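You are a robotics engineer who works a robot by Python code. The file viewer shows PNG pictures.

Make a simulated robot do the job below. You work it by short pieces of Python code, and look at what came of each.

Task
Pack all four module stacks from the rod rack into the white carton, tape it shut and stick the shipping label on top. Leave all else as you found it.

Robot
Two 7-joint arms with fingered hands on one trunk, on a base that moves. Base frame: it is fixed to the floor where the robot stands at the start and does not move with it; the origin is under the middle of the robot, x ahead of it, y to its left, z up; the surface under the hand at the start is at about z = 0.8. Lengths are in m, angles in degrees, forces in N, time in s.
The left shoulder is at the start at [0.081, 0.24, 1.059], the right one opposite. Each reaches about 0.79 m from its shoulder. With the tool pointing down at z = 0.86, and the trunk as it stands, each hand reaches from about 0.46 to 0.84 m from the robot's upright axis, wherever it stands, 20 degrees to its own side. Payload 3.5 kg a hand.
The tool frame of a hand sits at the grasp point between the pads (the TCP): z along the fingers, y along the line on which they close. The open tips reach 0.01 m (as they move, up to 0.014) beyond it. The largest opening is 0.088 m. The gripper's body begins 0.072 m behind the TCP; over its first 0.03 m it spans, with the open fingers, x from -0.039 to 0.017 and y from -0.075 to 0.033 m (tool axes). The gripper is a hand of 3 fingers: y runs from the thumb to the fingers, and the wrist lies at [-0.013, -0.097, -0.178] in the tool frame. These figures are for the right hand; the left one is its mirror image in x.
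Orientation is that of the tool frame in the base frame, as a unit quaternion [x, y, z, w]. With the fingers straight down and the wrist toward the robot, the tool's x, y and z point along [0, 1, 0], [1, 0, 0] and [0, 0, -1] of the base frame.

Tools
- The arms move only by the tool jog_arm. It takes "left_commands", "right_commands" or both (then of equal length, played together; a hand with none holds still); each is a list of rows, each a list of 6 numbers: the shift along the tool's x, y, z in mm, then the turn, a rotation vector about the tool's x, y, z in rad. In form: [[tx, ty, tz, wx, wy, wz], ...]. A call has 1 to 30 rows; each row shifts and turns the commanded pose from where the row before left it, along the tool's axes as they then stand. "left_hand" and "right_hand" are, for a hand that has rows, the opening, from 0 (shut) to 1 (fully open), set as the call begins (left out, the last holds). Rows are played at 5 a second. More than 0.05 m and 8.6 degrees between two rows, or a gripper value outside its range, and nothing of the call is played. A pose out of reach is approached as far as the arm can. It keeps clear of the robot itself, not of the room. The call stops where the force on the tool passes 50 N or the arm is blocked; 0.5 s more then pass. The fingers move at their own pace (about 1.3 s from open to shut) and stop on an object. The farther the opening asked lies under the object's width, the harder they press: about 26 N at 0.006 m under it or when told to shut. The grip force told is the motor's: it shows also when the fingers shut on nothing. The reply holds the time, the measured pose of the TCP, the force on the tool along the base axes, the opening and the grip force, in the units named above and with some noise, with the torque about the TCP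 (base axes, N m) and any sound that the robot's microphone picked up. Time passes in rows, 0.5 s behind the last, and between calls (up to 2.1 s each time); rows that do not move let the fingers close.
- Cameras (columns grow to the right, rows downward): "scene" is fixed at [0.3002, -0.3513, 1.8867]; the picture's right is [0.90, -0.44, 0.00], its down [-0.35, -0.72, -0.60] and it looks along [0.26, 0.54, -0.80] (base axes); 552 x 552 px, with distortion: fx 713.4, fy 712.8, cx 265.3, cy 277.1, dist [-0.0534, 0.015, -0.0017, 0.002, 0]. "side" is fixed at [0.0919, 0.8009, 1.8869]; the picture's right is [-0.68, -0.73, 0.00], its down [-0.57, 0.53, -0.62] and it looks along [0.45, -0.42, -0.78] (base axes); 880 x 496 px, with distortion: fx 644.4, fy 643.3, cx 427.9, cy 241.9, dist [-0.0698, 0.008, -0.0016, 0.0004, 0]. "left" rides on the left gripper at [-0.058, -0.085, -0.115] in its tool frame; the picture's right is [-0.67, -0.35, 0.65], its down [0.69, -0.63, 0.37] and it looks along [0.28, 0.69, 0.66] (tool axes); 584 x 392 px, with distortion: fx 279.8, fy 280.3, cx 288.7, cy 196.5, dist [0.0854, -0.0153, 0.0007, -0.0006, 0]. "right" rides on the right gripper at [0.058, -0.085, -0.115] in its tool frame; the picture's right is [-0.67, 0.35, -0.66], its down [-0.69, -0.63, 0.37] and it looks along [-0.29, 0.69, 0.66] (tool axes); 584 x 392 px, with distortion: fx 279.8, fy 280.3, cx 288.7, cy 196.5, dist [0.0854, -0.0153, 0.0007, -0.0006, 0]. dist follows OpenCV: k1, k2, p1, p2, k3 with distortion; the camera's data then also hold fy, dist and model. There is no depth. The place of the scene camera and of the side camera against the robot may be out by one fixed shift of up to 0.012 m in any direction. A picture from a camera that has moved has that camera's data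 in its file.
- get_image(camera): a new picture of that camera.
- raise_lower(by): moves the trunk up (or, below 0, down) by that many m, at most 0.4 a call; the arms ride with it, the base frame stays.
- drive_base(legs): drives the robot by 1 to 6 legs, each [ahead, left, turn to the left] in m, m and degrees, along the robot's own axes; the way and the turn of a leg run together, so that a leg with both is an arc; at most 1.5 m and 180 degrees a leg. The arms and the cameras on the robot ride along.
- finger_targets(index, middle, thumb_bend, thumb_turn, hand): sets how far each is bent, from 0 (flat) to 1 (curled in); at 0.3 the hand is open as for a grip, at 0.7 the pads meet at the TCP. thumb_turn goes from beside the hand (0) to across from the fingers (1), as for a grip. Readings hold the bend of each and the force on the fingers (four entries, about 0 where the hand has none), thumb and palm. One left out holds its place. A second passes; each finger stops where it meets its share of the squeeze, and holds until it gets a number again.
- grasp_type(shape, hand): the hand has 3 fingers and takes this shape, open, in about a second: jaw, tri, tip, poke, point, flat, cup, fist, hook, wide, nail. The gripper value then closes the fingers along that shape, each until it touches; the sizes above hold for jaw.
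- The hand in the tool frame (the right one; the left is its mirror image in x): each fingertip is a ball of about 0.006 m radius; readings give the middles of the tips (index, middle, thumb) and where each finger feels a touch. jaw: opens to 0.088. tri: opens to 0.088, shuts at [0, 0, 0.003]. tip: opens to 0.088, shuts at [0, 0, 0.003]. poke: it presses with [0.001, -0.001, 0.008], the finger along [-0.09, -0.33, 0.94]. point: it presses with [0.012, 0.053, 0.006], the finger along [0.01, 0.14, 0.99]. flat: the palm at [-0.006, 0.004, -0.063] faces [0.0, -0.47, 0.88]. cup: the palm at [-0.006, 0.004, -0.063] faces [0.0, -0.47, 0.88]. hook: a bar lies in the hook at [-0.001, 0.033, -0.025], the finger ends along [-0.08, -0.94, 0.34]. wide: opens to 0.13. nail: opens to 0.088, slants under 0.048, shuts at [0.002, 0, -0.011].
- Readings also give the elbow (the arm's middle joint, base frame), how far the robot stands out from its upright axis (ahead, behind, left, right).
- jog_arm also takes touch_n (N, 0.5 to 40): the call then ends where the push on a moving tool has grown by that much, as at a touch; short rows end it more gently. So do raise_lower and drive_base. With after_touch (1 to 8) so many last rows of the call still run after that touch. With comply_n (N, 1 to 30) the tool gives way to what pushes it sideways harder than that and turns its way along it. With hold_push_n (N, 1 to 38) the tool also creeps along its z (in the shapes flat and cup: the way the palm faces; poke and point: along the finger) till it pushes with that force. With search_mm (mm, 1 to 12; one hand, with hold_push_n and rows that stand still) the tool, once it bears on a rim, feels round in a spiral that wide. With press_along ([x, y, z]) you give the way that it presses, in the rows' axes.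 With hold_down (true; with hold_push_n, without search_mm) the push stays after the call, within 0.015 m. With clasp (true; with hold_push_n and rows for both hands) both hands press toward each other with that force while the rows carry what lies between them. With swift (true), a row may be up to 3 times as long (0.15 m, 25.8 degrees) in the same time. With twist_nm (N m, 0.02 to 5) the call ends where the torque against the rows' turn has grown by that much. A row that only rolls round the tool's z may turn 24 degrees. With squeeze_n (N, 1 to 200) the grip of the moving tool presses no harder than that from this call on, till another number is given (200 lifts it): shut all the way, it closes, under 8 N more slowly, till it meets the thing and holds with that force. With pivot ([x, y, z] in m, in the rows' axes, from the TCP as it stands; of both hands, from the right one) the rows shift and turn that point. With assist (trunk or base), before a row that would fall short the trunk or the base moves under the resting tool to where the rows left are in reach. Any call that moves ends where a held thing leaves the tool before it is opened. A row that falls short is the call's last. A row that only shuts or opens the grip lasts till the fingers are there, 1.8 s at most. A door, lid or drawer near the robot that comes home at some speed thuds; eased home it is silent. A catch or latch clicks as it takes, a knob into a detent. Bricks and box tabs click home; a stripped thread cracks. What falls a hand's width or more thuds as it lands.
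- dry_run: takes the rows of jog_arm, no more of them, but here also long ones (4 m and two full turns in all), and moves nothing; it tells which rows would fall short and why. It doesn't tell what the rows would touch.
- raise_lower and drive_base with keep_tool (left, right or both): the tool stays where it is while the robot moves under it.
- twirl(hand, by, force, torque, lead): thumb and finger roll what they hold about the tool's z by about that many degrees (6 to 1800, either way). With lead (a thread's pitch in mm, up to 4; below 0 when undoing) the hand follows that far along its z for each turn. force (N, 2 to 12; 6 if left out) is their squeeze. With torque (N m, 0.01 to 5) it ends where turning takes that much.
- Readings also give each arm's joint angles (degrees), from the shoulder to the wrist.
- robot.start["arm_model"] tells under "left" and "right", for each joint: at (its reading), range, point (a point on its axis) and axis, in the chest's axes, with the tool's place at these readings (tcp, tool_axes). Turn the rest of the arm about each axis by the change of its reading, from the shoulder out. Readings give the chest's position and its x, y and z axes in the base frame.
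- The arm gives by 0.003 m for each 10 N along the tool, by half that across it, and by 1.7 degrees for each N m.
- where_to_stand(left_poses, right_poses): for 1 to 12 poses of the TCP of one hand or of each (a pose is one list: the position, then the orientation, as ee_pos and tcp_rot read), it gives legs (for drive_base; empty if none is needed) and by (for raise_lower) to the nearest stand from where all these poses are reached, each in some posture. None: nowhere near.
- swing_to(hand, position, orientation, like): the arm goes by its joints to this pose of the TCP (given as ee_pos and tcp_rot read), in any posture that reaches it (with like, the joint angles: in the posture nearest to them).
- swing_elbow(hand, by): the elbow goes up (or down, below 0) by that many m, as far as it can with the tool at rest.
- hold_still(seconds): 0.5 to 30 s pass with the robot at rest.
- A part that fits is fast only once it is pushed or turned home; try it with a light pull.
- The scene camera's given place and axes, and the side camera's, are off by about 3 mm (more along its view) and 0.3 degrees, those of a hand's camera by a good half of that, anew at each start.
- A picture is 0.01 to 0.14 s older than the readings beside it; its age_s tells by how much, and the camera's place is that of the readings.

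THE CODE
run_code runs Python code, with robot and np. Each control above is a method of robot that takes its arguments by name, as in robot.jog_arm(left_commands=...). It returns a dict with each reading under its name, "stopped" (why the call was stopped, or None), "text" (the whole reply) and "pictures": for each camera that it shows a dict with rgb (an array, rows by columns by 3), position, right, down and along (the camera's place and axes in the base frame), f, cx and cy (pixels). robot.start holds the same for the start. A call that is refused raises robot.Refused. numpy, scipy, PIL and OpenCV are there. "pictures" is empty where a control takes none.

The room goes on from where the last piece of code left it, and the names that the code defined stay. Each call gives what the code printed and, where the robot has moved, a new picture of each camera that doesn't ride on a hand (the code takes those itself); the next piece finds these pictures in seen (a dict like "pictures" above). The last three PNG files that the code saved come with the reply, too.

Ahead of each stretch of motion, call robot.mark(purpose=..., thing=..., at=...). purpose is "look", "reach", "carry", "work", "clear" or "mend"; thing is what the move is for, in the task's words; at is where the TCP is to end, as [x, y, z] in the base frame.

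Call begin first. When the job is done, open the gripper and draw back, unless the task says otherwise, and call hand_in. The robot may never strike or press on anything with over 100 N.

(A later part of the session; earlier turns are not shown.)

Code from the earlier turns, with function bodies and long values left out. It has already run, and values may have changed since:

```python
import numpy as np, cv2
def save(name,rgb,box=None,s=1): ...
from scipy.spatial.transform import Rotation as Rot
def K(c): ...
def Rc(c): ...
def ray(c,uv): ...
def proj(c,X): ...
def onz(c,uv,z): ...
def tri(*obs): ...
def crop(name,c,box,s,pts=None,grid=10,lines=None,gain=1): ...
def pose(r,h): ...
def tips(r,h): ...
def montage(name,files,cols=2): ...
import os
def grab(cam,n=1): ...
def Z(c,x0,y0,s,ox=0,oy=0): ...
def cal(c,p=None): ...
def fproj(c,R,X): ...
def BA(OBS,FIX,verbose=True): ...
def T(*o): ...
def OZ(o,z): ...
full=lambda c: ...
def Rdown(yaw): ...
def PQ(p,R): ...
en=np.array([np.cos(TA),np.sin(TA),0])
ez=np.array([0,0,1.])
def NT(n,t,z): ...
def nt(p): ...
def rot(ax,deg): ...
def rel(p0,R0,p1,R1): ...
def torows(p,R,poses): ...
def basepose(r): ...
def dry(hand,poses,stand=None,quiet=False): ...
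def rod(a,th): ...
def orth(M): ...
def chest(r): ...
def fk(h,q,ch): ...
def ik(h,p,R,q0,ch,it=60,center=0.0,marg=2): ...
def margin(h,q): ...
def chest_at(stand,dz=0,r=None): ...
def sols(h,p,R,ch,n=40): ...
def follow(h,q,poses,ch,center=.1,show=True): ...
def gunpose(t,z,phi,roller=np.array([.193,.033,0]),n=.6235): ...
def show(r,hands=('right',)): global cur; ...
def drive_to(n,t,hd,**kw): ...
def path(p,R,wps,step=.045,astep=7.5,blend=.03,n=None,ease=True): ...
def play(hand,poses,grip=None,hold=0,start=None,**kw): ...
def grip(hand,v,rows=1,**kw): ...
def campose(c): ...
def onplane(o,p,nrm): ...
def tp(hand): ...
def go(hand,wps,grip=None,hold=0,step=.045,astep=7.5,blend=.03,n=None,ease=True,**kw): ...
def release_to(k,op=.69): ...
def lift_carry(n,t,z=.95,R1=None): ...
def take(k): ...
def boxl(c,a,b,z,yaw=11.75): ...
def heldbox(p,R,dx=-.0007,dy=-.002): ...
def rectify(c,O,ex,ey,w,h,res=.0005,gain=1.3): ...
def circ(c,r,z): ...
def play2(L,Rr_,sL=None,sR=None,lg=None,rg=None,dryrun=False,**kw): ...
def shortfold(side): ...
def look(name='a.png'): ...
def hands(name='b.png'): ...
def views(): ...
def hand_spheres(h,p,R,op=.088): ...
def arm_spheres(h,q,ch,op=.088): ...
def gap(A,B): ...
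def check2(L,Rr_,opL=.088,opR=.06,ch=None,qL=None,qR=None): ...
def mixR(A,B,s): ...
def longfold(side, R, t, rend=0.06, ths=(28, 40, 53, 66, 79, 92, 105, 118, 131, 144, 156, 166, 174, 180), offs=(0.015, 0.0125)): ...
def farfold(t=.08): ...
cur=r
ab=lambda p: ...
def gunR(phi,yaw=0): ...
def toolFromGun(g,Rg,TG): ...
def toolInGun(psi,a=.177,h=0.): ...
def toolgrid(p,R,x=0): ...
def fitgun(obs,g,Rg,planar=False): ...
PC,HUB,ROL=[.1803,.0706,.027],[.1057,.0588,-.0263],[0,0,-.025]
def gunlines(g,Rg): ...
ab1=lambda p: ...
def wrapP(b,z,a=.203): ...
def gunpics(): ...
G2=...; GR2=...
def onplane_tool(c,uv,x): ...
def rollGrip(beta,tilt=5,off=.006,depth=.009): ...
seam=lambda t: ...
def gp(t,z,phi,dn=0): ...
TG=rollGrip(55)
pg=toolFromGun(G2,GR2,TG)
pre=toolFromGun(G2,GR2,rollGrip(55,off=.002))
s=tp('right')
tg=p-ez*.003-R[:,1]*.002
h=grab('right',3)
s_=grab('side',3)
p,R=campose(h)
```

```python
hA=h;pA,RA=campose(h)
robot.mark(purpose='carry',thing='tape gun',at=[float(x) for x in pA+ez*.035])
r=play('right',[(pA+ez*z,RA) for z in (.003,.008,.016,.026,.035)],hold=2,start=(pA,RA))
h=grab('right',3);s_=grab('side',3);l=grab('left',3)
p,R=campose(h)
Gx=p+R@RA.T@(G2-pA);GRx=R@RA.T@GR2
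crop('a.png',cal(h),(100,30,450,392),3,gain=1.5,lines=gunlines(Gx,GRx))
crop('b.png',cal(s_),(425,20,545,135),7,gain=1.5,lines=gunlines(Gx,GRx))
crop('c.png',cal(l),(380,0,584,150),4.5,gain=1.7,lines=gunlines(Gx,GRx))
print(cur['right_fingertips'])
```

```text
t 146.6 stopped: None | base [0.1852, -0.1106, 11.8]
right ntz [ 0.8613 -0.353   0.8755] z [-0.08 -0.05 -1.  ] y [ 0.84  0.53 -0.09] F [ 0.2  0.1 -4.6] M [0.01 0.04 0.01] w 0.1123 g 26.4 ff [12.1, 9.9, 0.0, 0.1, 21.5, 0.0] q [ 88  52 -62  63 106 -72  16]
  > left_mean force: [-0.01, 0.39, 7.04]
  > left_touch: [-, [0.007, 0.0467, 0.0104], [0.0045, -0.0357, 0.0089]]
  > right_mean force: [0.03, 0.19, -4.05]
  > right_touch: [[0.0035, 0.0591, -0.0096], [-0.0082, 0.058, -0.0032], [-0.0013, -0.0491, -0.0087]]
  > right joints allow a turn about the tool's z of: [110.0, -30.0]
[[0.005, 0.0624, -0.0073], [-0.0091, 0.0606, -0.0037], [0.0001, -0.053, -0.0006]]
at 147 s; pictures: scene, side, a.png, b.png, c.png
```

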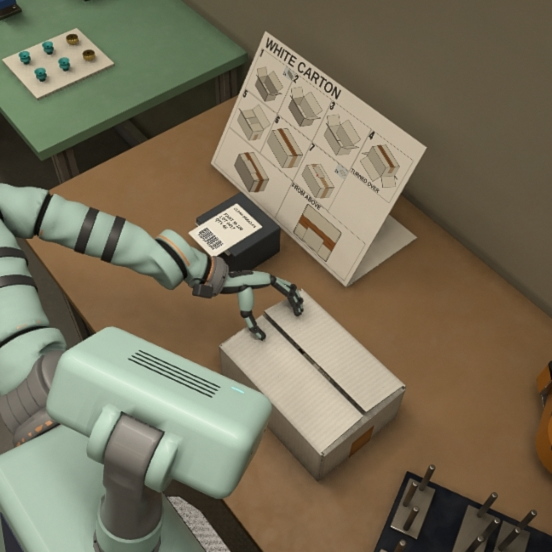

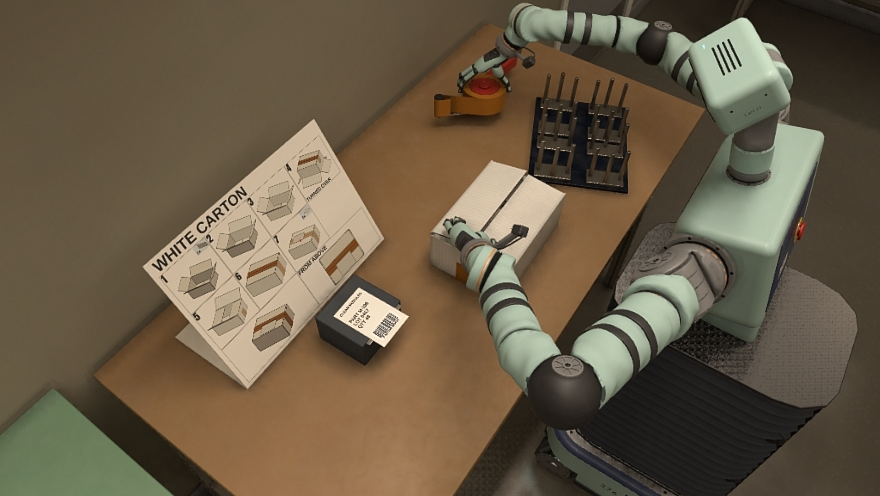

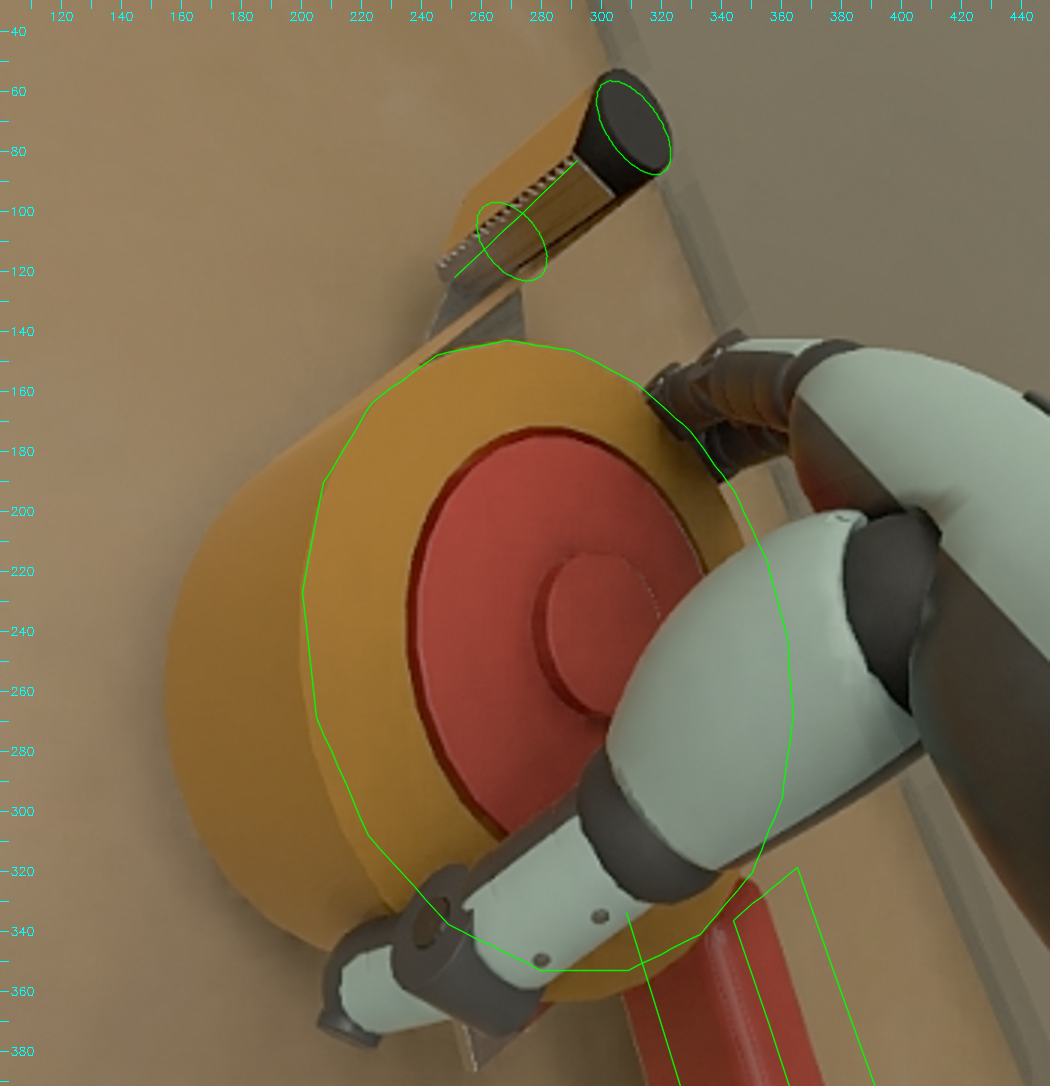

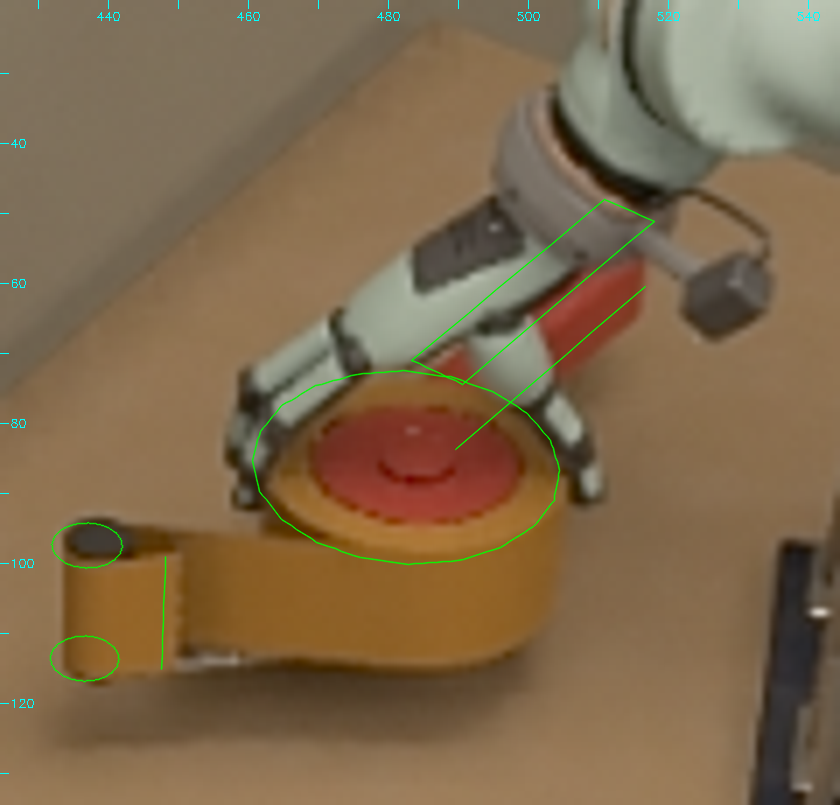

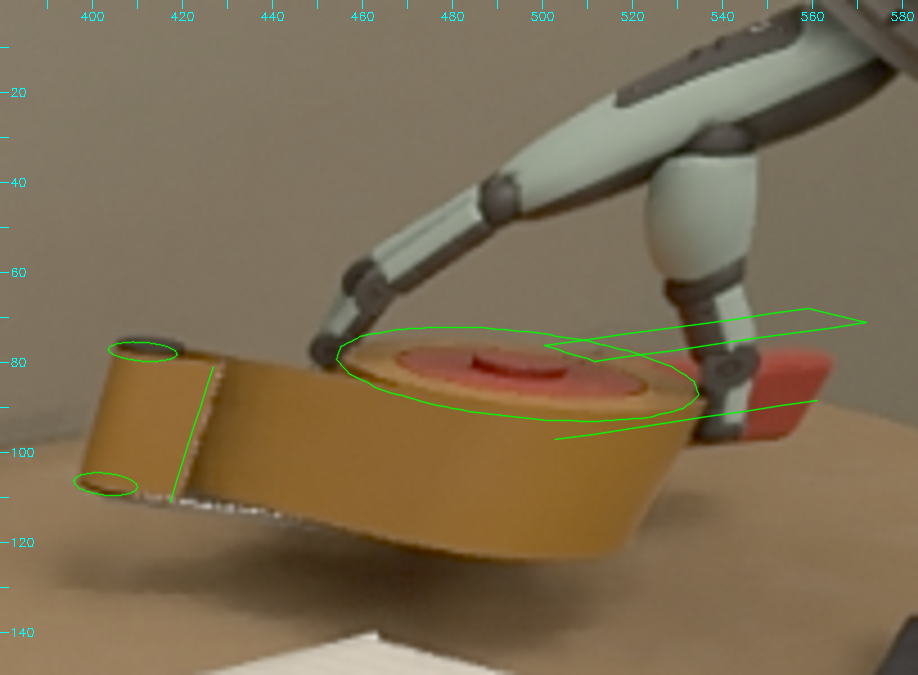

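```python
hB,sB,lB=h,s_,l
Zh=Z(hB,100,30,3);Zs=Z(sB,425,20,7);Zl=Z(lB,380,0,4.5)
BLb=[.012,.0245,.025];BLt=[.012,.0245,-.025]
G3,GR3=fitgun([(Zh(634,122),ROL),(Zh(606,634),HUB),(Zh(476,1069),PC),(Zs(100,537),ROL),(Zs(415,453),HUB),(Zl(150,344),ROL),(Zl(520,360),HUB)],Gx,GRx)
pB,RB=campose(hB)
def inhand(p,R,g,Rg): return Rg.T@(p-g),Rg.T@R
TGn=inhand(pB,RB,G3,GR3);TG0=inhand(pA,RA,G2,GR2)
def diffTG(T1,T0): return np.round(np.degrees(Rot.from_matrix(T1[1].T@T0[1]).as_rotvec()),1)
print('gun turn in tool axes',diffTG(TGn,TG0),'hub in tool',TGn[1].T@(np.array([.1057,.0588,0])-TGn[0]),TG0[1].T@(np.array([.1057,.0588,0])-TG0[0]))
crop('a.png',cal(hB),(100,30,450,392),3,gain=1.5,lines=gunlines(G3,GR3))
def gun_spheres(g,Rg):
    S=[(0,0,-.014,.013),(0,0,.014,.013),(.012,.02,0,.012),(.04,.02,0,.025)]+[(.1057+.03*np.cos(x),.0588+.03*np.sin(x),0,.03) for x in np.arange(0,6.28,.78)]+[(a,.0315,0,.018) for a in np.arange(.17,.285,.02)]+[(.1803,.0706,.027,.004)]
    S=np.array(S);return np.column_stack([g+S[:,:3]@Rg.T,S[:,3]])
pL,RL=tp('left');qL=np.array(cur['left_joint angles']);qR=np.array(cur['right_joint angles'])
for stand in [(.04,0,11.7),(.0,.05,11.7),(.02,.04,11.7),(0,0,11.7),(-.03,.03,11.7)]:
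    q=qL.copy();b0=np.array([.159,-.146,11.8])
    for s in np.linspace(0,1,8): q,e=ik('left',pL,RL,q,chest_at(tuple(b0+(np.array(stand)-b0)*s)),center=.1)
    ch=chest_at(stand);SL=arm_spheres('left',q,ch,.07)
    print(stand,'left',np.round(q),'e %.3f'%e,'margin',round(margin('left',q)),'elbow',nt(fk('left',q,ch)[2][3]).round(2))
    qq=np.array([57,85,-45,121,42,-32,-59.])
    for x in [(-.146,.86,5),(-.146,.918,5),(-.1,.918,15),(-.05,.918,15),(0,.918,15),(.02,.918,10),(.04,.918,5)]:
        P=toolFromGun(*gp(*x),TGn);qq=follow('right',qq,[P],ch,show=False)[2][-1]
        print('     ',x,'gap arm',gap(SL,arm_spheres('right',qq,ch,.11)),'gun',gap(SL,gun_spheres(*gp(*x))),'margin',round(margin('right',qq)))
```

```text
px res [ 0.1  0.2  0.2 -0.4  0.  -0.1 -0.2  0.5 -0.1  0.5  1.   0.2  0.4  0.3]
gun turn in tool axes [ 1.1  5.8 -1.8] hub in tool [-0.001   0.007   0.0097] [-0.0024  0.0104  0.0091]
(0.04, 0, 11.7) left [ 71.  64. -53. 112.  68. -47. 100.] e 0.000 margin 32 elbow [0.35 0.45 1.02]
      (-0.146, 0.86, 5) gap arm (0.209, 2, 4) gun (0.206, 0, 3) margin 14
      (-0.146, 0.918, 5) gap arm (0.221, 2, 4) gun (0.199, 0, 1) margin 13
      (-0.1, 0.918, 15) gap arm (0.166, 2, 4) gun (0.153, 0, 1) margin 12
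      (-0.05, 0.918, 15) gap arm (0.122, 2, 4) gun (0.104, 0, 1) margin 13
      (0, 0.918, 15) gap arm (0.083, 5, 4) gun (0.057, 0, 1) margin 17
      (0.02, 0.918, 10) gap arm (0.074, 5, 4) gun (0.039, 2, 0) margin 17
      (0.04, 0.918, 5) gap arm (0.064, 6, 4) gun (0.021, 2, 0) margin 18
(0.0, 0.05, 11.7) left [ 77.  52. -55. 100.  67. -49.  99.] e 0.000 margin 44 elbow [0.35 0.45 1.01]
      (-0.146, 0.86, 5) gap arm (0.209, 2, 4) gun (0.206, 0, 3) margin 25
      (-0.146, 0.918, 5) gap arm (0.221, 2, 4) gun (0.199, 0, 1) margin 24
      (-0.1, 0.918, 15) gap arm (0.166, 2, 4) gun (0.153, 0, 1) margin 20
      (-0.05, 0.918, 15) gap arm (0.122, 2, 4) gun (0.104, 0, 1) margin 20
      (0, 0.918, 15) gap arm (0.083, 5, 4) gun (0.057, 0, 1) margin 22
      (0.02, 0.918, 10) gap arm (0.074, 5, 4) gun (0.039, 2, 0) margin 22
      (0.04, 0.918, 5) gap arm (0.064, 6, 4) gun (0.021, 2, 0) margin 22
(0.02, 0.04, 11.7) left [ 74.  55. -54. 106.  66. -50. 102.] e 0.000 margin 38 elbow [0.36 0.45 1.01]
      (-0.146, 0.86, 5) gap arm (0.209, 2, 4) gun (0.206, 0, 3) margin 20
      (-0.146, 0.918, 5) gap arm (0.221, 2, 4) gun (0.199, 0, 1) margin 19
      (-0.1, 0.918, 15) gap arm (0.166, 2, 4) gun (0.153, 0, 1) margin 16
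      (-0.05, 0.918, 15) gap arm (0.122, 2, 4) gun (0.104, 0, 1) margin 16
      (0, 0.918, 15) gap arm (0.083, 5, 4) gun (0.057, 0, 1) margin 18
      (0.02, 0.918, 10) gap arm (0.074, 5, 4) gun (0.039, 2, 0) margin 18
      (0.04, 0.918, 5) gap arm (0.064, 6, 4) gun (0.021, 2, 0) margin 19
(0, 0, 11.7) left [ 75.  60. -55. 102.  74. -43.  91.] e 0.000 margin 42 elbow [0.33 0.43 1.02]
      (-0.146, 0.86, 5) gap arm (0.209, 2, 4) gun (0.206, 0, 3) margin 23
      (-0.146, 0.918, 5) gap arm (0.221, 2, 4) gun (0.199, 0, 1) margin 22
      (-0.1, 0.918, 15) gap arm (0.166, 2, 4) gun (0.153, 0, 1) margin 21
      (-0.05, 0.918, 15) gap arm (0.122, 2, 4) gun (0.104, 0, 1) margin 22
      (0, 0.918, 15) gap arm (0.083, 5, 4) gun (0.057, 0, 1) margin 25
      (0.02, 0.918, 10) gap arm (0.074, 5, 4) gun (0.039, 2, 0) margin 26
      (0.04, 0.918, 5) gap arm (0.064, 6, 4) gun (0.021, 2, 0) margin 26
(-0.03, 0.03, 11.7) left [ 79.  53. -57.  92.  74. -44.  88.] e 0.000 margin 52 elbow [0.33 0.43 1.02]
      (-0.146, 0.86, 5) gap arm (0.209, 2, 4) gun (0.206, 0, 3) margin 31
      (-0.146, 0.918, 5) gap arm (0.221, 2, 4) gun (0.199, 0, 1) margin 30
      (-0.1, 0.918, 15) gap arm (0.166, 2, 4) gun (0.153, 0, 1) margin 27
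      (-0.05, 0.918, 15) gap arm (0.122, 2, 4) gun (0.104, 0, 1) margin 28
      (0, 0.918, 15) gap arm (0.083, 5, 4) gun (0.057, 0, 1) margin 30
      (0.02, 0.918, 10) gap arm (0.074, 5, 4) gun (0.039, 2, 0) margin 30
      (0.04, 0.918, 5) gap arm (0.064, 6, 4) gun (0.021, 2, 0) margin 31
at 147 s; pictures: a.png
```

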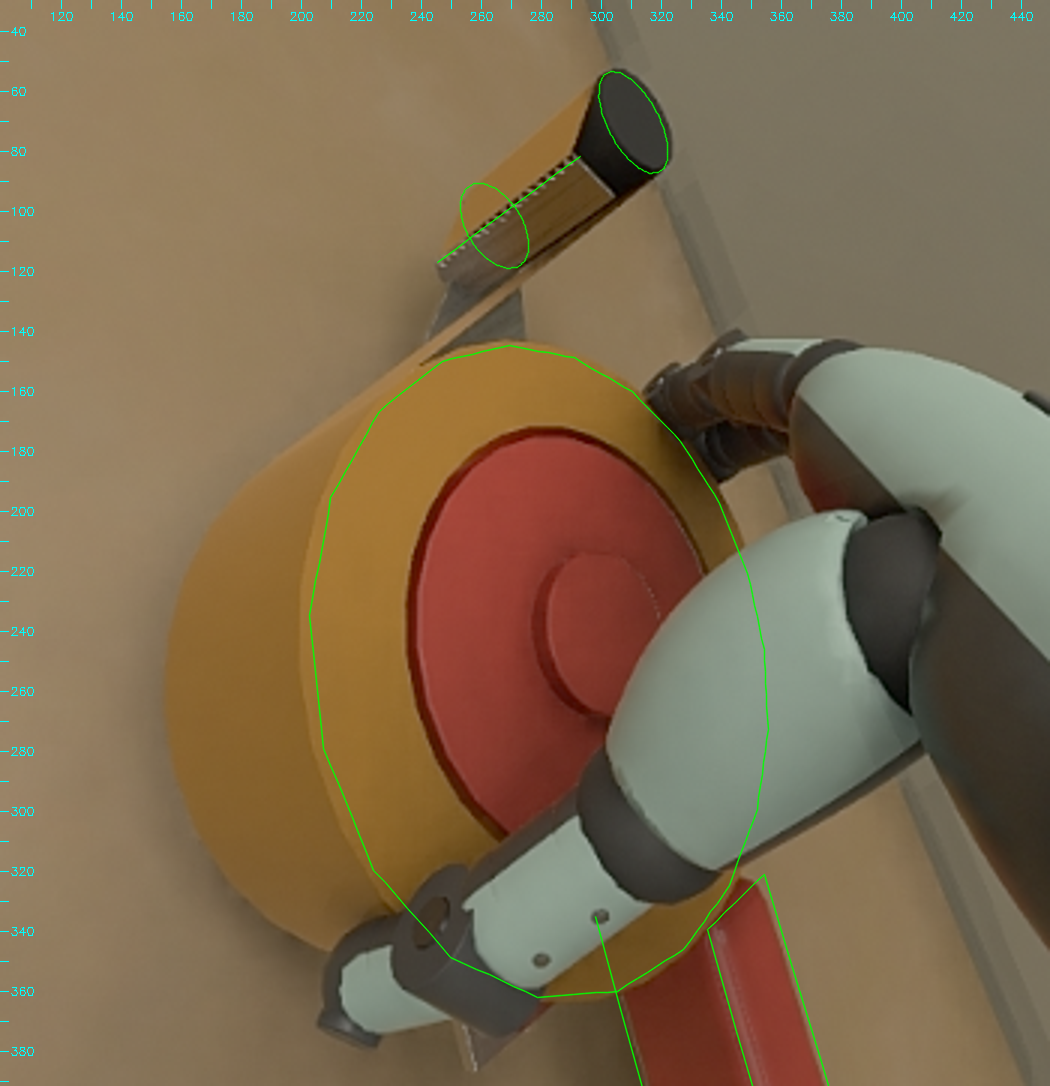

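```python
ST=(0.0,0.02,11.7)
b,B=basepose(cur);dB=NT(ST[0],ST[1],0)-b;dB[2]=0
g_,Rg_=gp(-.165,.945,5)
Pp=toolFromGun(g_-dB,Rg_,TGn)
s=tp('right')
poses=path(*s,[(s[0]*.85+Pp[0]*.15+ez*.035,mixR(s[1],Pp[1],.12)),(s[0]*.35+Pp[0]*.65+ez*.035,mixR(s[1],Pp[1],.6)),Pp],step=.04,astep=7.5,blend=.04)
def gunFromTool(p,R,TG): Rg=R@TG[1].T;return p-Rg@TG[0],Rg
for P in poses[::2]+[poses[-1]]:
    S=gun_spheres(*gunFromTool(*P,TGn));i=np.argmin(S[:,2]-S[:,3]);print(nt(P[0]),'lowest',nt(S[i,:3]).round(3),round(S[i,2]-S[i,3],3),'max n',round((S[:,:3]@en+S[:,3]).max(),3))
w,m,lg_=follow('right',np.array(cur['right_joint angles']),poses,chest(cur),show=False);print(len(poses),w,m,np.round(lg_[-1]))
rr=dry('right',poses)
```

```text
[ 0.8594 -0.3529  0.8906] lowest [ 0.853 -0.424  0.851] 0.847 max n 0.936
[ 0.8479 -0.3576  0.9388] lowest [ 0.831 -0.339  0.925] 0.895 max n 0.925
[ 0.8378 -0.3617  0.9625] lowest [ 0.876 -0.246  0.922] 0.909 max n 0.933
[ 0.8277 -0.3657  0.9837] lowest [ 0.856 -0.252  0.931] 0.918 max n 0.934
[ 0.8177 -0.3698  1.0049] lowest [ 0.837 -0.261  0.94 ] 0.927 max n 0.927
[ 0.8079 -0.3738  1.0248] lowest [ 0.822 -0.273  0.947] 0.934 max n 0.912
[ 0.7991 -0.3773  1.0358] lowest [ 0.811 -0.287  0.946] 0.933 max n 0.891
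[ 0.7907 -0.3808  1.0439] lowest [ 0.804 -0.302  0.944] 0.931 max n 0.863
[ 0.7823 -0.3842  1.0519] lowest [ 0.8   -0.319  0.943] 0.93 max n 0.83
[ 0.7762 -0.3866  1.0578] lowest [ 0.771 -0.331  0.945] 0.932 max n 0.817
[ 0.7762 -0.3866  1.0578] lowest [ 0.771 -0.331  0.945] 0.932 max n 0.817
19 2.9189781505466587e-10 23.430115043285113 [ 74.  92. -54. 121.  56. -25. -68.]
every row is in reach
right fingertips at the last pose, as now bent (base frame): [[0.825, -0.177, 1.013], [0.825, -0.169, 1.025], [0.843, -0.262, 1.089]]
at 147 s; pictures: scene, side
```

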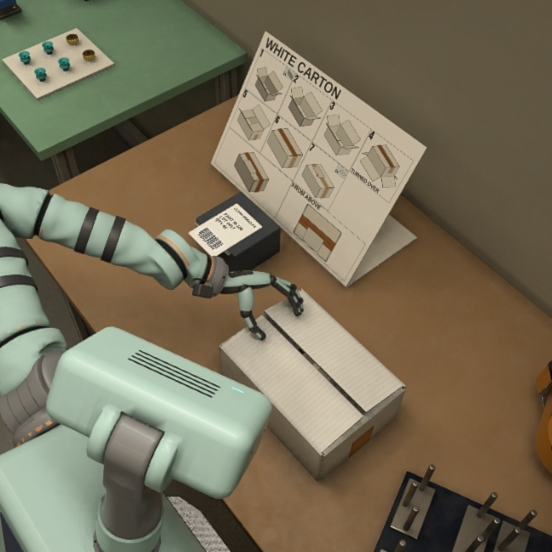

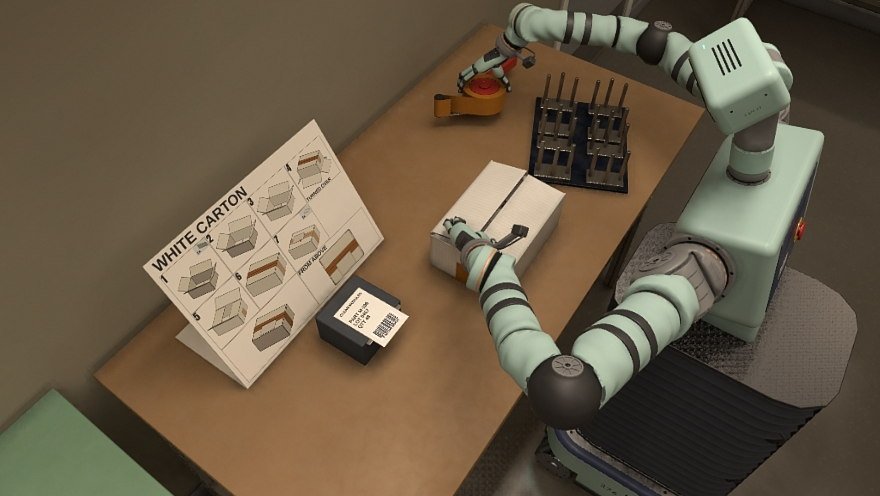

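```python
robot.mark(purpose='carry',thing='tape gun',at=[float(x) for x in Pp[0]])
r=play('right',poses,start=s)
h=grab('right',3);s_=grab('side',3);l=grab('left',3)
p,R=campose(h);Gx,GRx=gunFromTool(p,R,TGn)
crop('a.png',cal(h),(100,30,450,392),3,gain=1.5,lines=gunlines(Gx,GRx))
crop('b.png',cal(s_),(440,0,600,150),6,gain=1.5,lines=gunlines(Gx,GRx))
crop('c.png',cal(l),(380,0,584,150),4.5,gain=1.7,lines=gunlines(Gx,GRx))
print(cur['right_fingertips'])
```

```text
t 150.9 stopped: None | base [0.1852, -0.1106, 11.8]
right ntz [ 0.7736 -0.386   1.0569] z [0.99 0.04 0.12] y [ 0.05  0.78 -0.62] F [ 0.3  0.3 -3.4] M [-0.05  0.07  0.04] w 0.1116 g 25.9 ff [11.9, 10.3, 0.0, 0.0, 19.6, 0.1] q [ 78  94 -58 122  54 -24 -66]
  > left_touch: [-, [0.0065, 0.0472, 0.0106], [0.004, -0.036, 0.0083]]
  > right_touch: [[0.0054, 0.059, -0.0079], [-0.0072, 0.0581, -0.0029], [-0.0005, -0.0476, -0.0078]]
  > right joints allow a turn about the tool's z of: [150.0, -240.0]
[[0.0067, 0.0611, -0.0068], [-0.0091, 0.0606, -0.0037], [0.0008, -0.0536, -0.0008]]
at 151 s; pictures: scene, side, a.png, b.png, c.png
```

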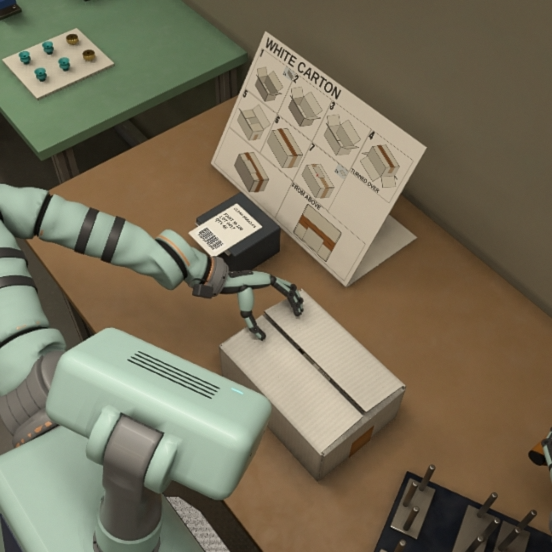

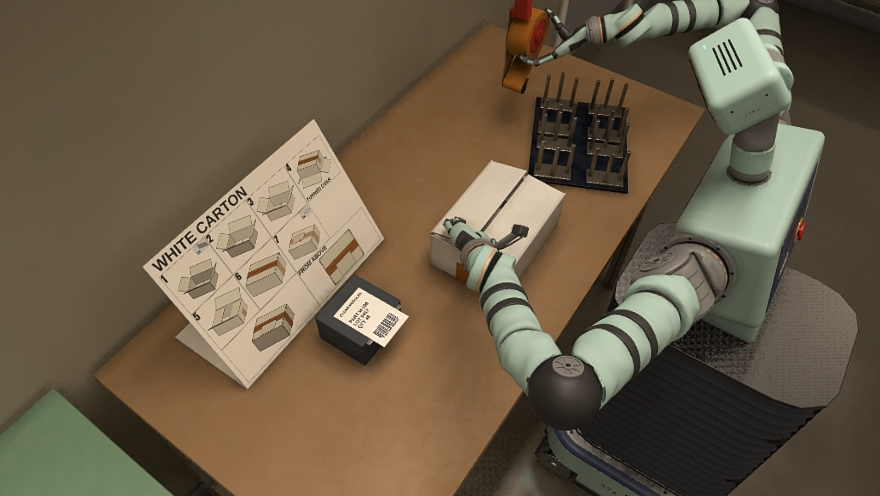

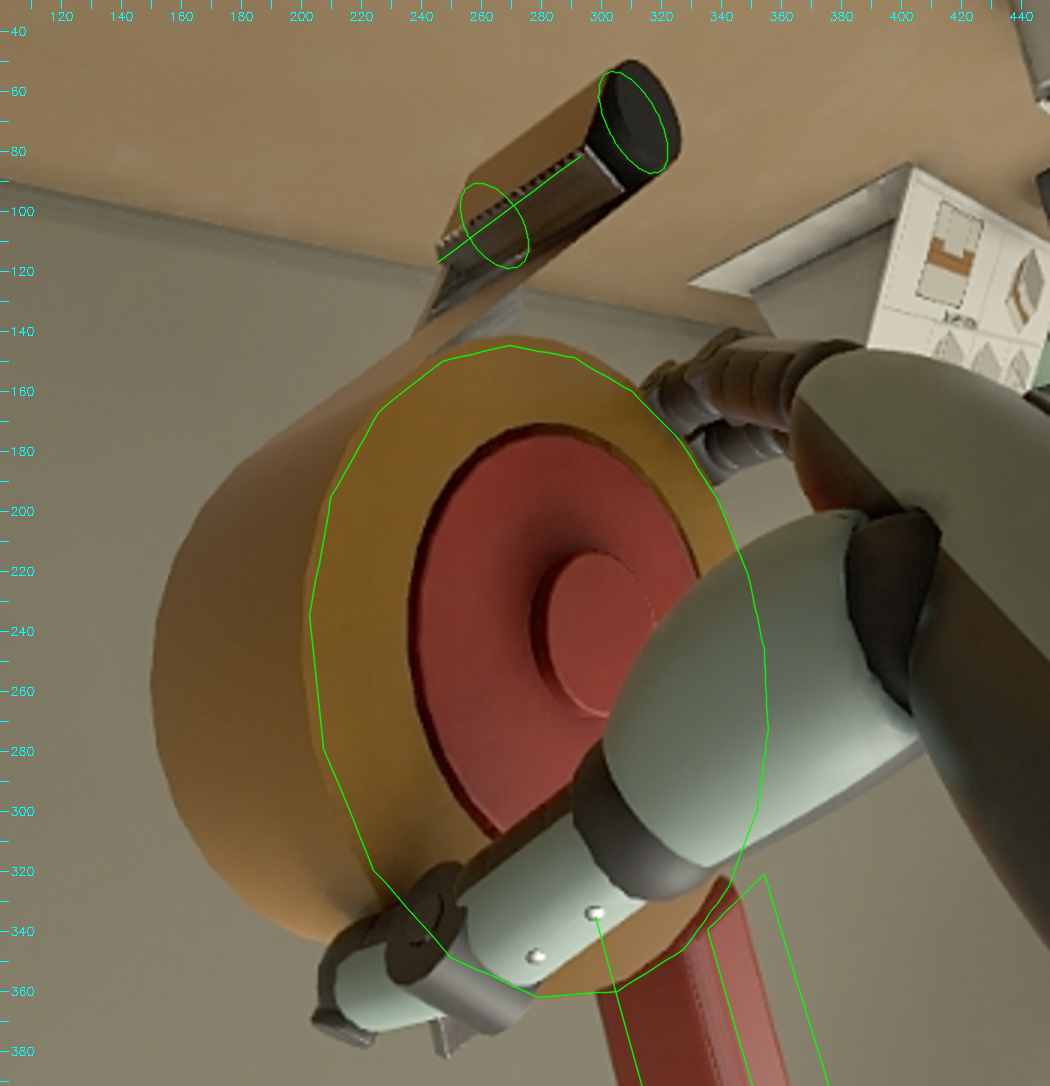

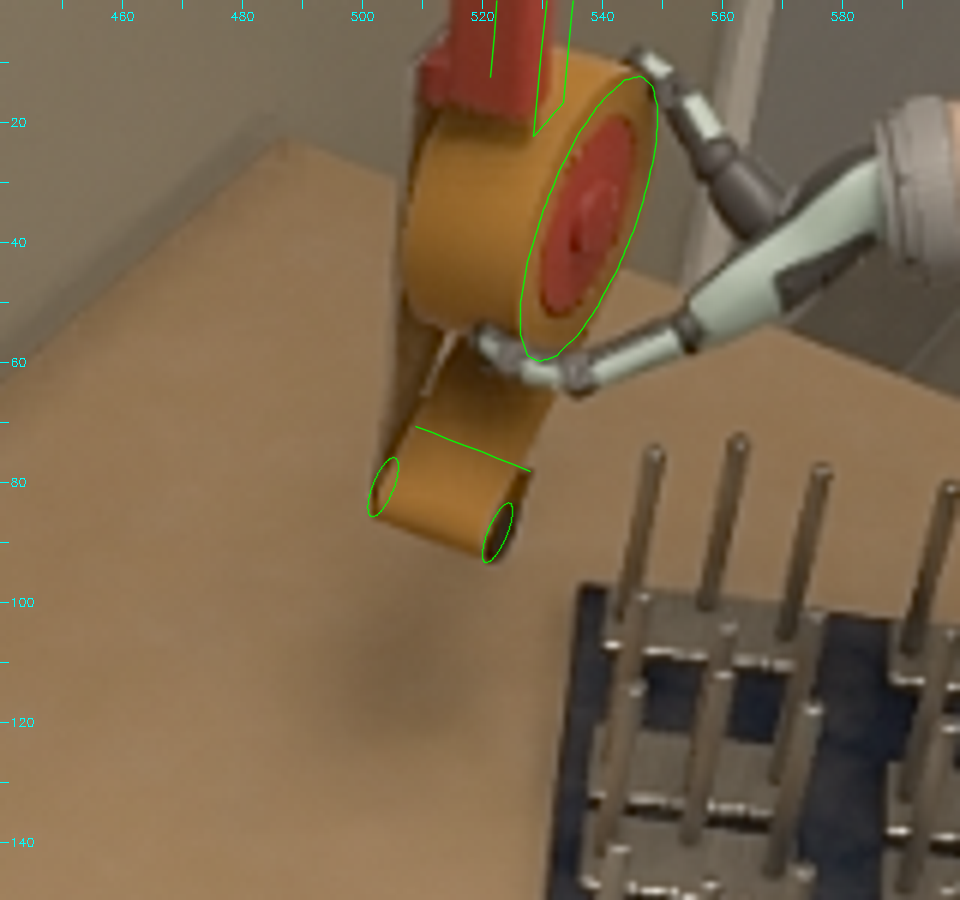

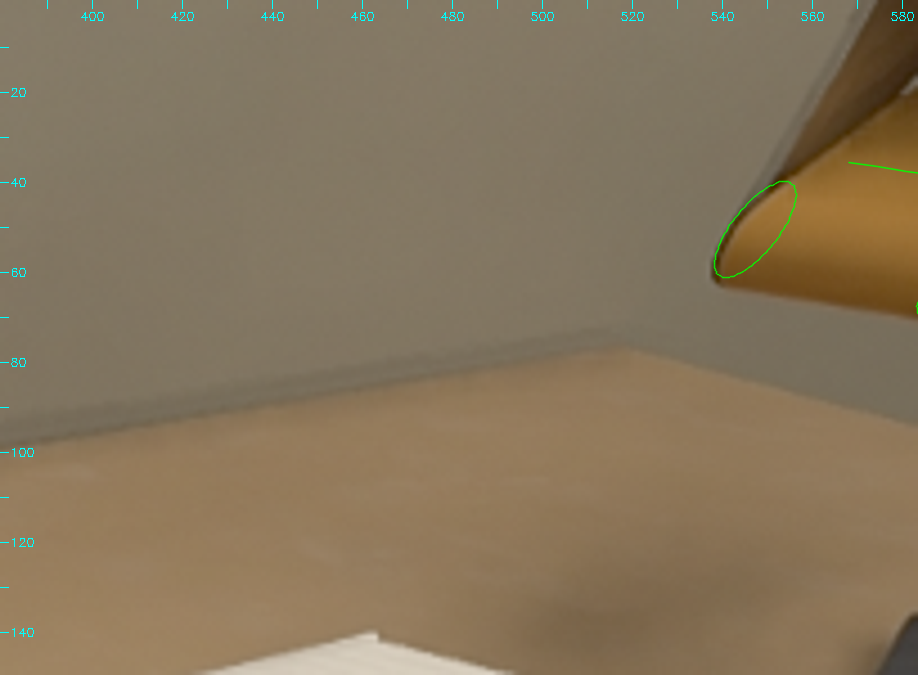

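```python
robot.mark(purpose='carry',thing='tape gun',at=[float(x) for x in Pp[0]+dB])
r=drive_to(ST[0],ST[1],11.7,keep_tool='left')
h=grab('right',3);s_=grab('side',3);l=grab('left',3);sc=grab('scene',3)
p,R=campose(h);Gx,GRx=gunFromTool(p,R,TGn)
crop('a.png',cal(h),(100,30,584,392),2.4,gain=1.5,lines=gunlines(Gx,GRx))
crop('t1.png',cal(s_),(490,40,650,220),5,gain=1.5,lines=gunlines(Gx,GRx));crop('t2.png',cal(sc),(330,290,500,470),5,gain=1.5,lines=gunlines(Gx,GRx));montage('b.png',['t1.png','t2.png']);os.remove('t1.png');os.remove('t2.png')
crop('c.png',cal(l),(200,0,584,300),3,gain=1.3,lines=gunlines(Gx,GRx))
print(cur['right_fingertips'],nt(Gx))
```

```text
t 156.0 stopped: None | base [-0.0069, 0.0217, 11.2]
right ntz [ 0.6102 -0.2266  1.0561] z [0.99 0.03 0.12] y [ 0.05  0.78 -0.62] F [-0.1  0.3 -3.5] M [ 0.    0.06 -0.01] w 0.1113 g 25.9 ff [10.7, 9.9, 0.0, 0.1, 17.9, 0.0] q [ 78  94 -58 122  54 -24 -65]
left ntz [0.6201 0.0715 0.9224] z [ 0.04 -0.71 -0.7 ] y [ 1.   -0.    0.06] F [1.4 2.5 7.6] M [ 0.01 -0.1   0.03] w 0.0532 g 4.4 ff [0.1, 4.7, 0.1, 0.0, 3.5, 0.1] q [ 76  58 -56 102  70 -46  96]
  > left_touch: [-, [0.0077, 0.0482, 0.0101], [0.0052, -0.0355, 0.0089]]
  > right_touch: [[0.0048, 0.0587, -0.007], [-0.0089, 0.0571, -0.0022], [0.0009, -0.0493, -0.0087]]
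[[0.0069, 0.061, -0.007], [-0.0083, 0.0596, -0.0026], [0.0003, -0.0539, -0.0013]] [ 0.6207 -0.1718  0.9445]
at 156 s; pictures: scene, side, a.png, b.png, c.png
```

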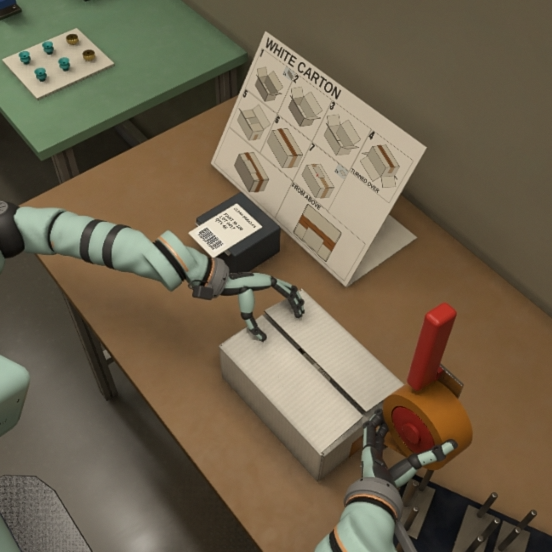

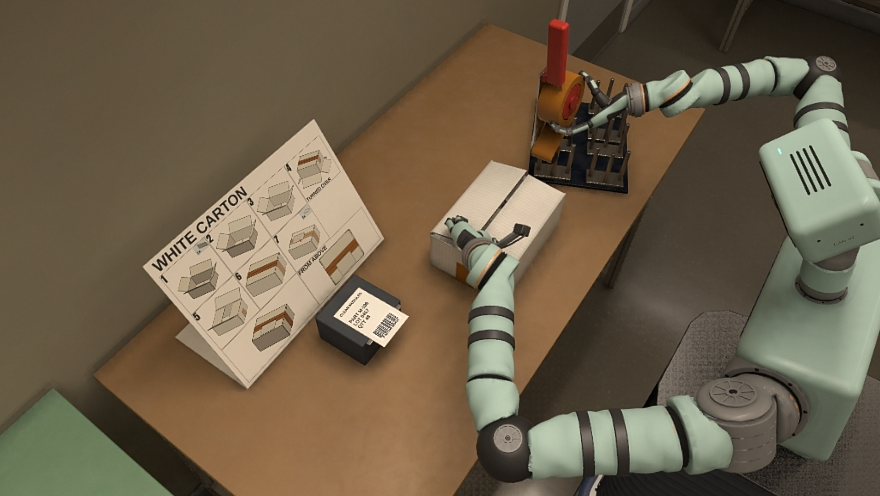

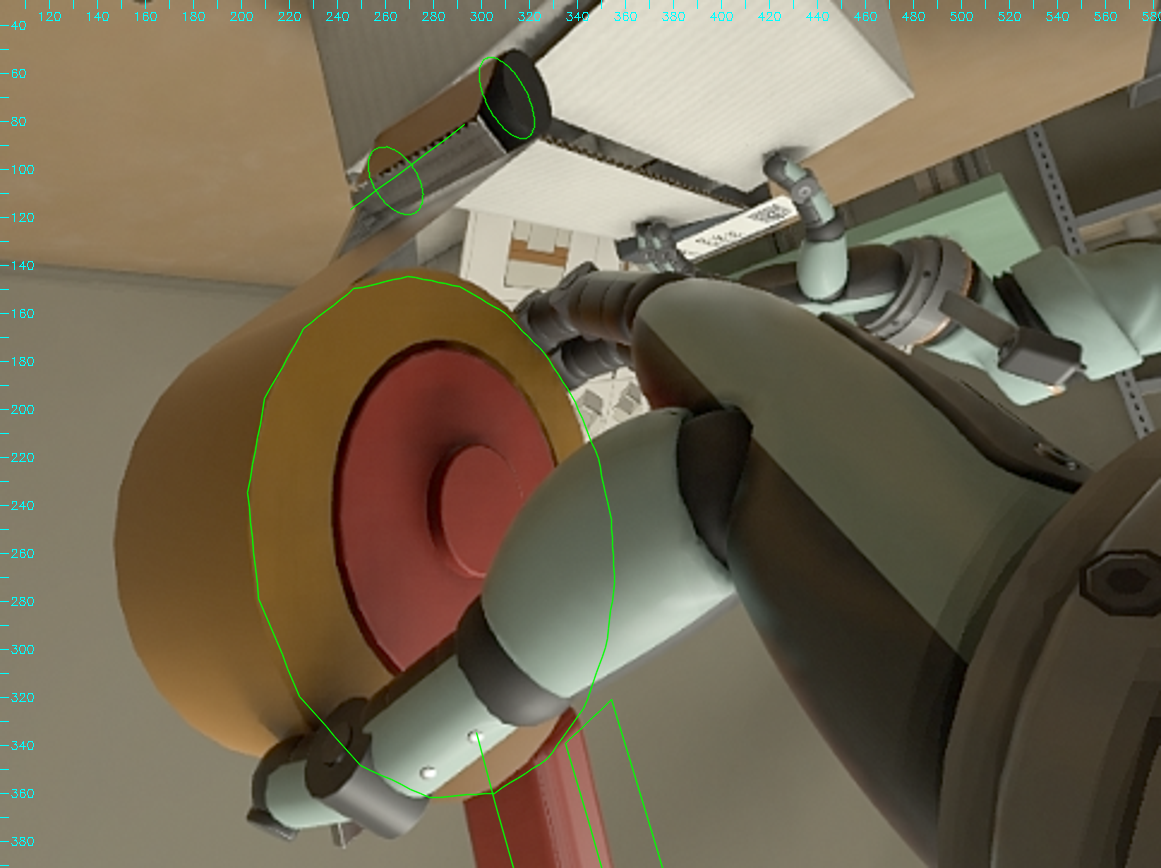

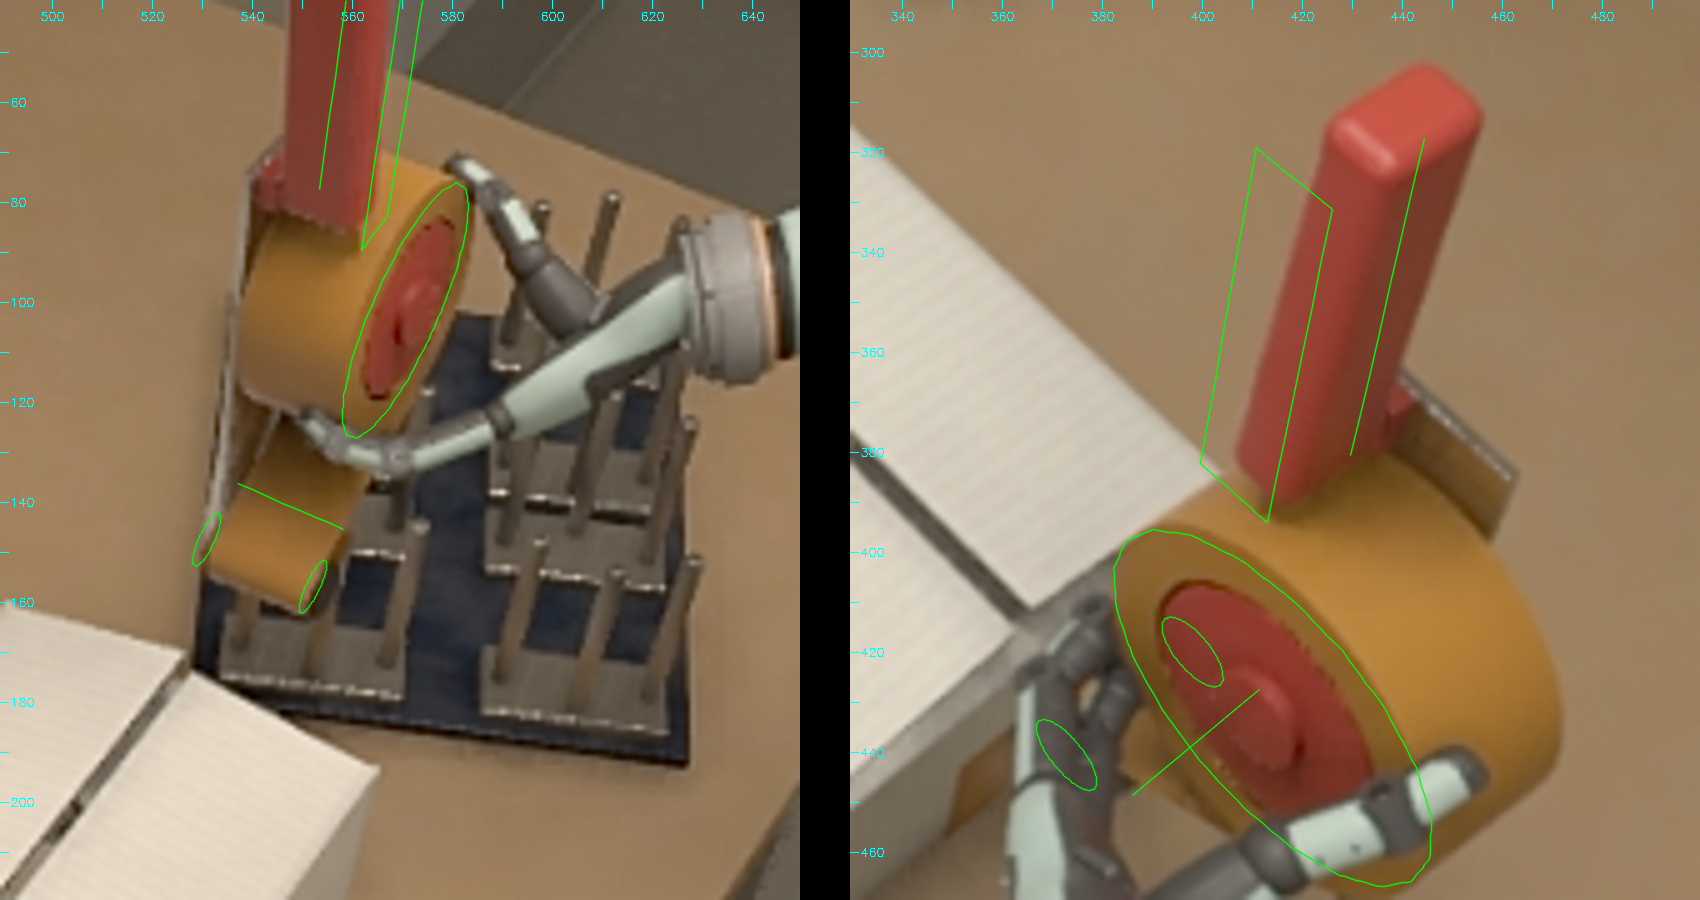

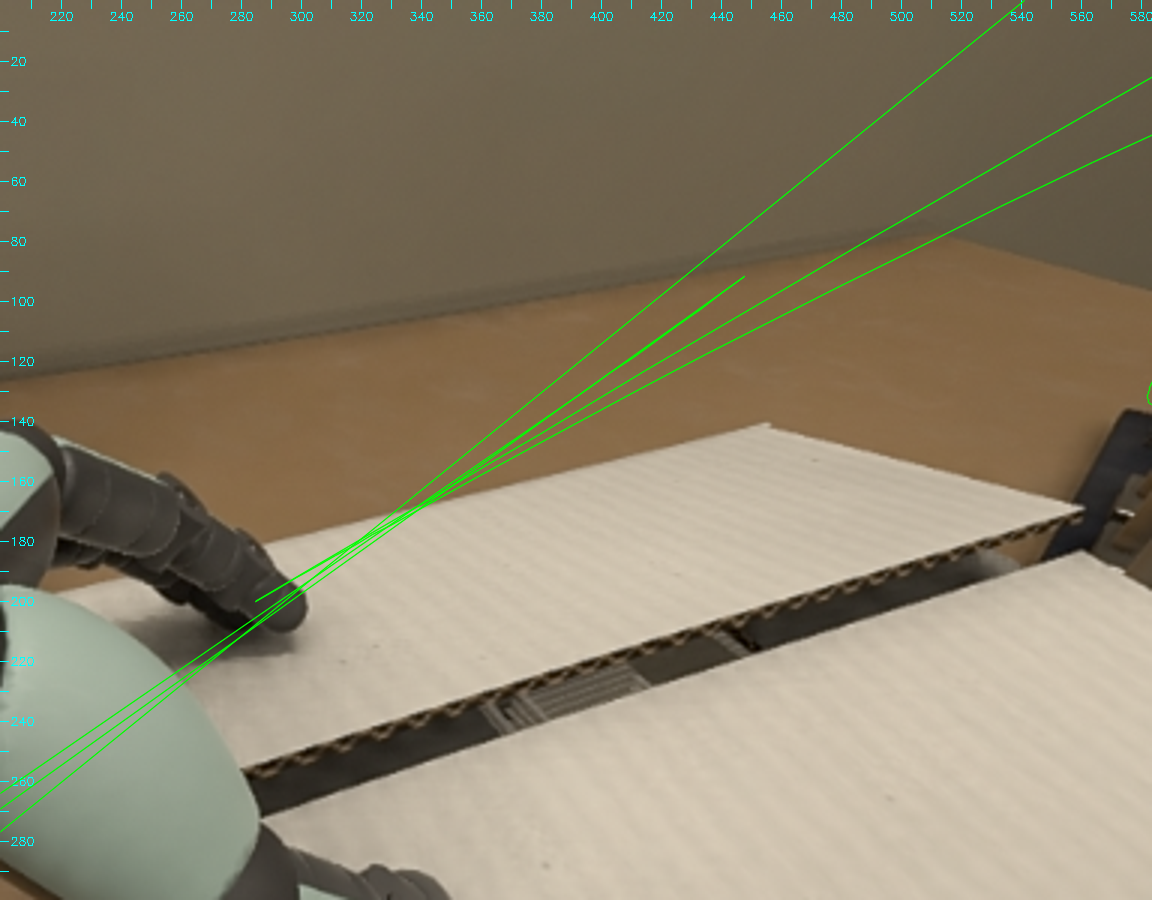

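```python
hC,sC,scC,lC=h,s_,sc,l
Zh=Z(hC,100,30,2.4);Zs=Z(sC,490,40,5);Zc=Z(scC,330,290,5,850,0)
HE=[.291,.0315,0]
G4,GR4=fitgun([(Zh(525,97),ROL),(Zh(484,510),HUB),(Zh(345,846),PC),(Zs(321,588),ROL),(Zs(418,312),HUB),(Zc(1265,712),HUB),(Zc(1517,473),PC),(Zc(1405,113),HE)],Gx,GRx)
pC,RC=campose(hC);TGn=inhand(pC,RC,G4,GR4)
print('gun turn in tool axes',diffTG(TGn,TG0),'hub in tool',TGn[1].T@(np.array([.1057,.0588,0])-TGn[0]))
print('roller',nt(G4),'axis',nt(GR4[:,2]),'A',nt(GR4[:,0]))
print('tips in gun',[np.round(GR4.T@(pC+RC@np.array(v)-G4)-[.1057,.0588,-.023],4) for v in cur['right_fingertips']])
box=[NT(.5305,.1073,.906),NT(.7042,.112,.906),NT(.7124,-.1267,.906),NT(.5371,-.1305,.906),NT(.5305,.1073,.906)]
BL=[box,[NT(seam(t),t,.906) for t in(-.129,.11)]]+[[b_,b_-ez*.106] for b_ in box[:4]]
crop('a.png',cal(h),(100,0,500,392),2.6,gain=1.5,lines=gunlines(G4,GR4)+BL)
crop('t1.png',cal(s_),(420,10,650,290),3.5,gain=1.5,lines=gunlines(G4,GR4)+BL);crop('t2.png',cal(sc),(210,270,500,490),3.5,gain=1.5,lines=gunlines(G4,GR4)+BL);montage('b.png',['t1.png','t2.png']);os.remove('t1.png');os.remove('t2.png')
```

```text
px res [-0.6 -0.4 -0.2  0.6  0.9 -0.1  0.1  0.2 -1.2  0.  -0.9  0.2 -0.7 -0.1  1.5  0.6]
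gun turn in tool axes [ 1.4 11.8 -1.6] hub in tool [0.0011 0.0061 0.0101]
roller [ 0.6161 -0.1723  0.9443] axis [ 0.9953 -0.0485 -0.0842] A [0.0876 0.0751 0.9933]
tips in gun [array([-0.0386, -0.0413,  0.0111]), array([-0.0246, -0.0488,  0.0122]), array([0.0315, 0.0501, 0.0078])]
at 156 s; pictures: a.png
```

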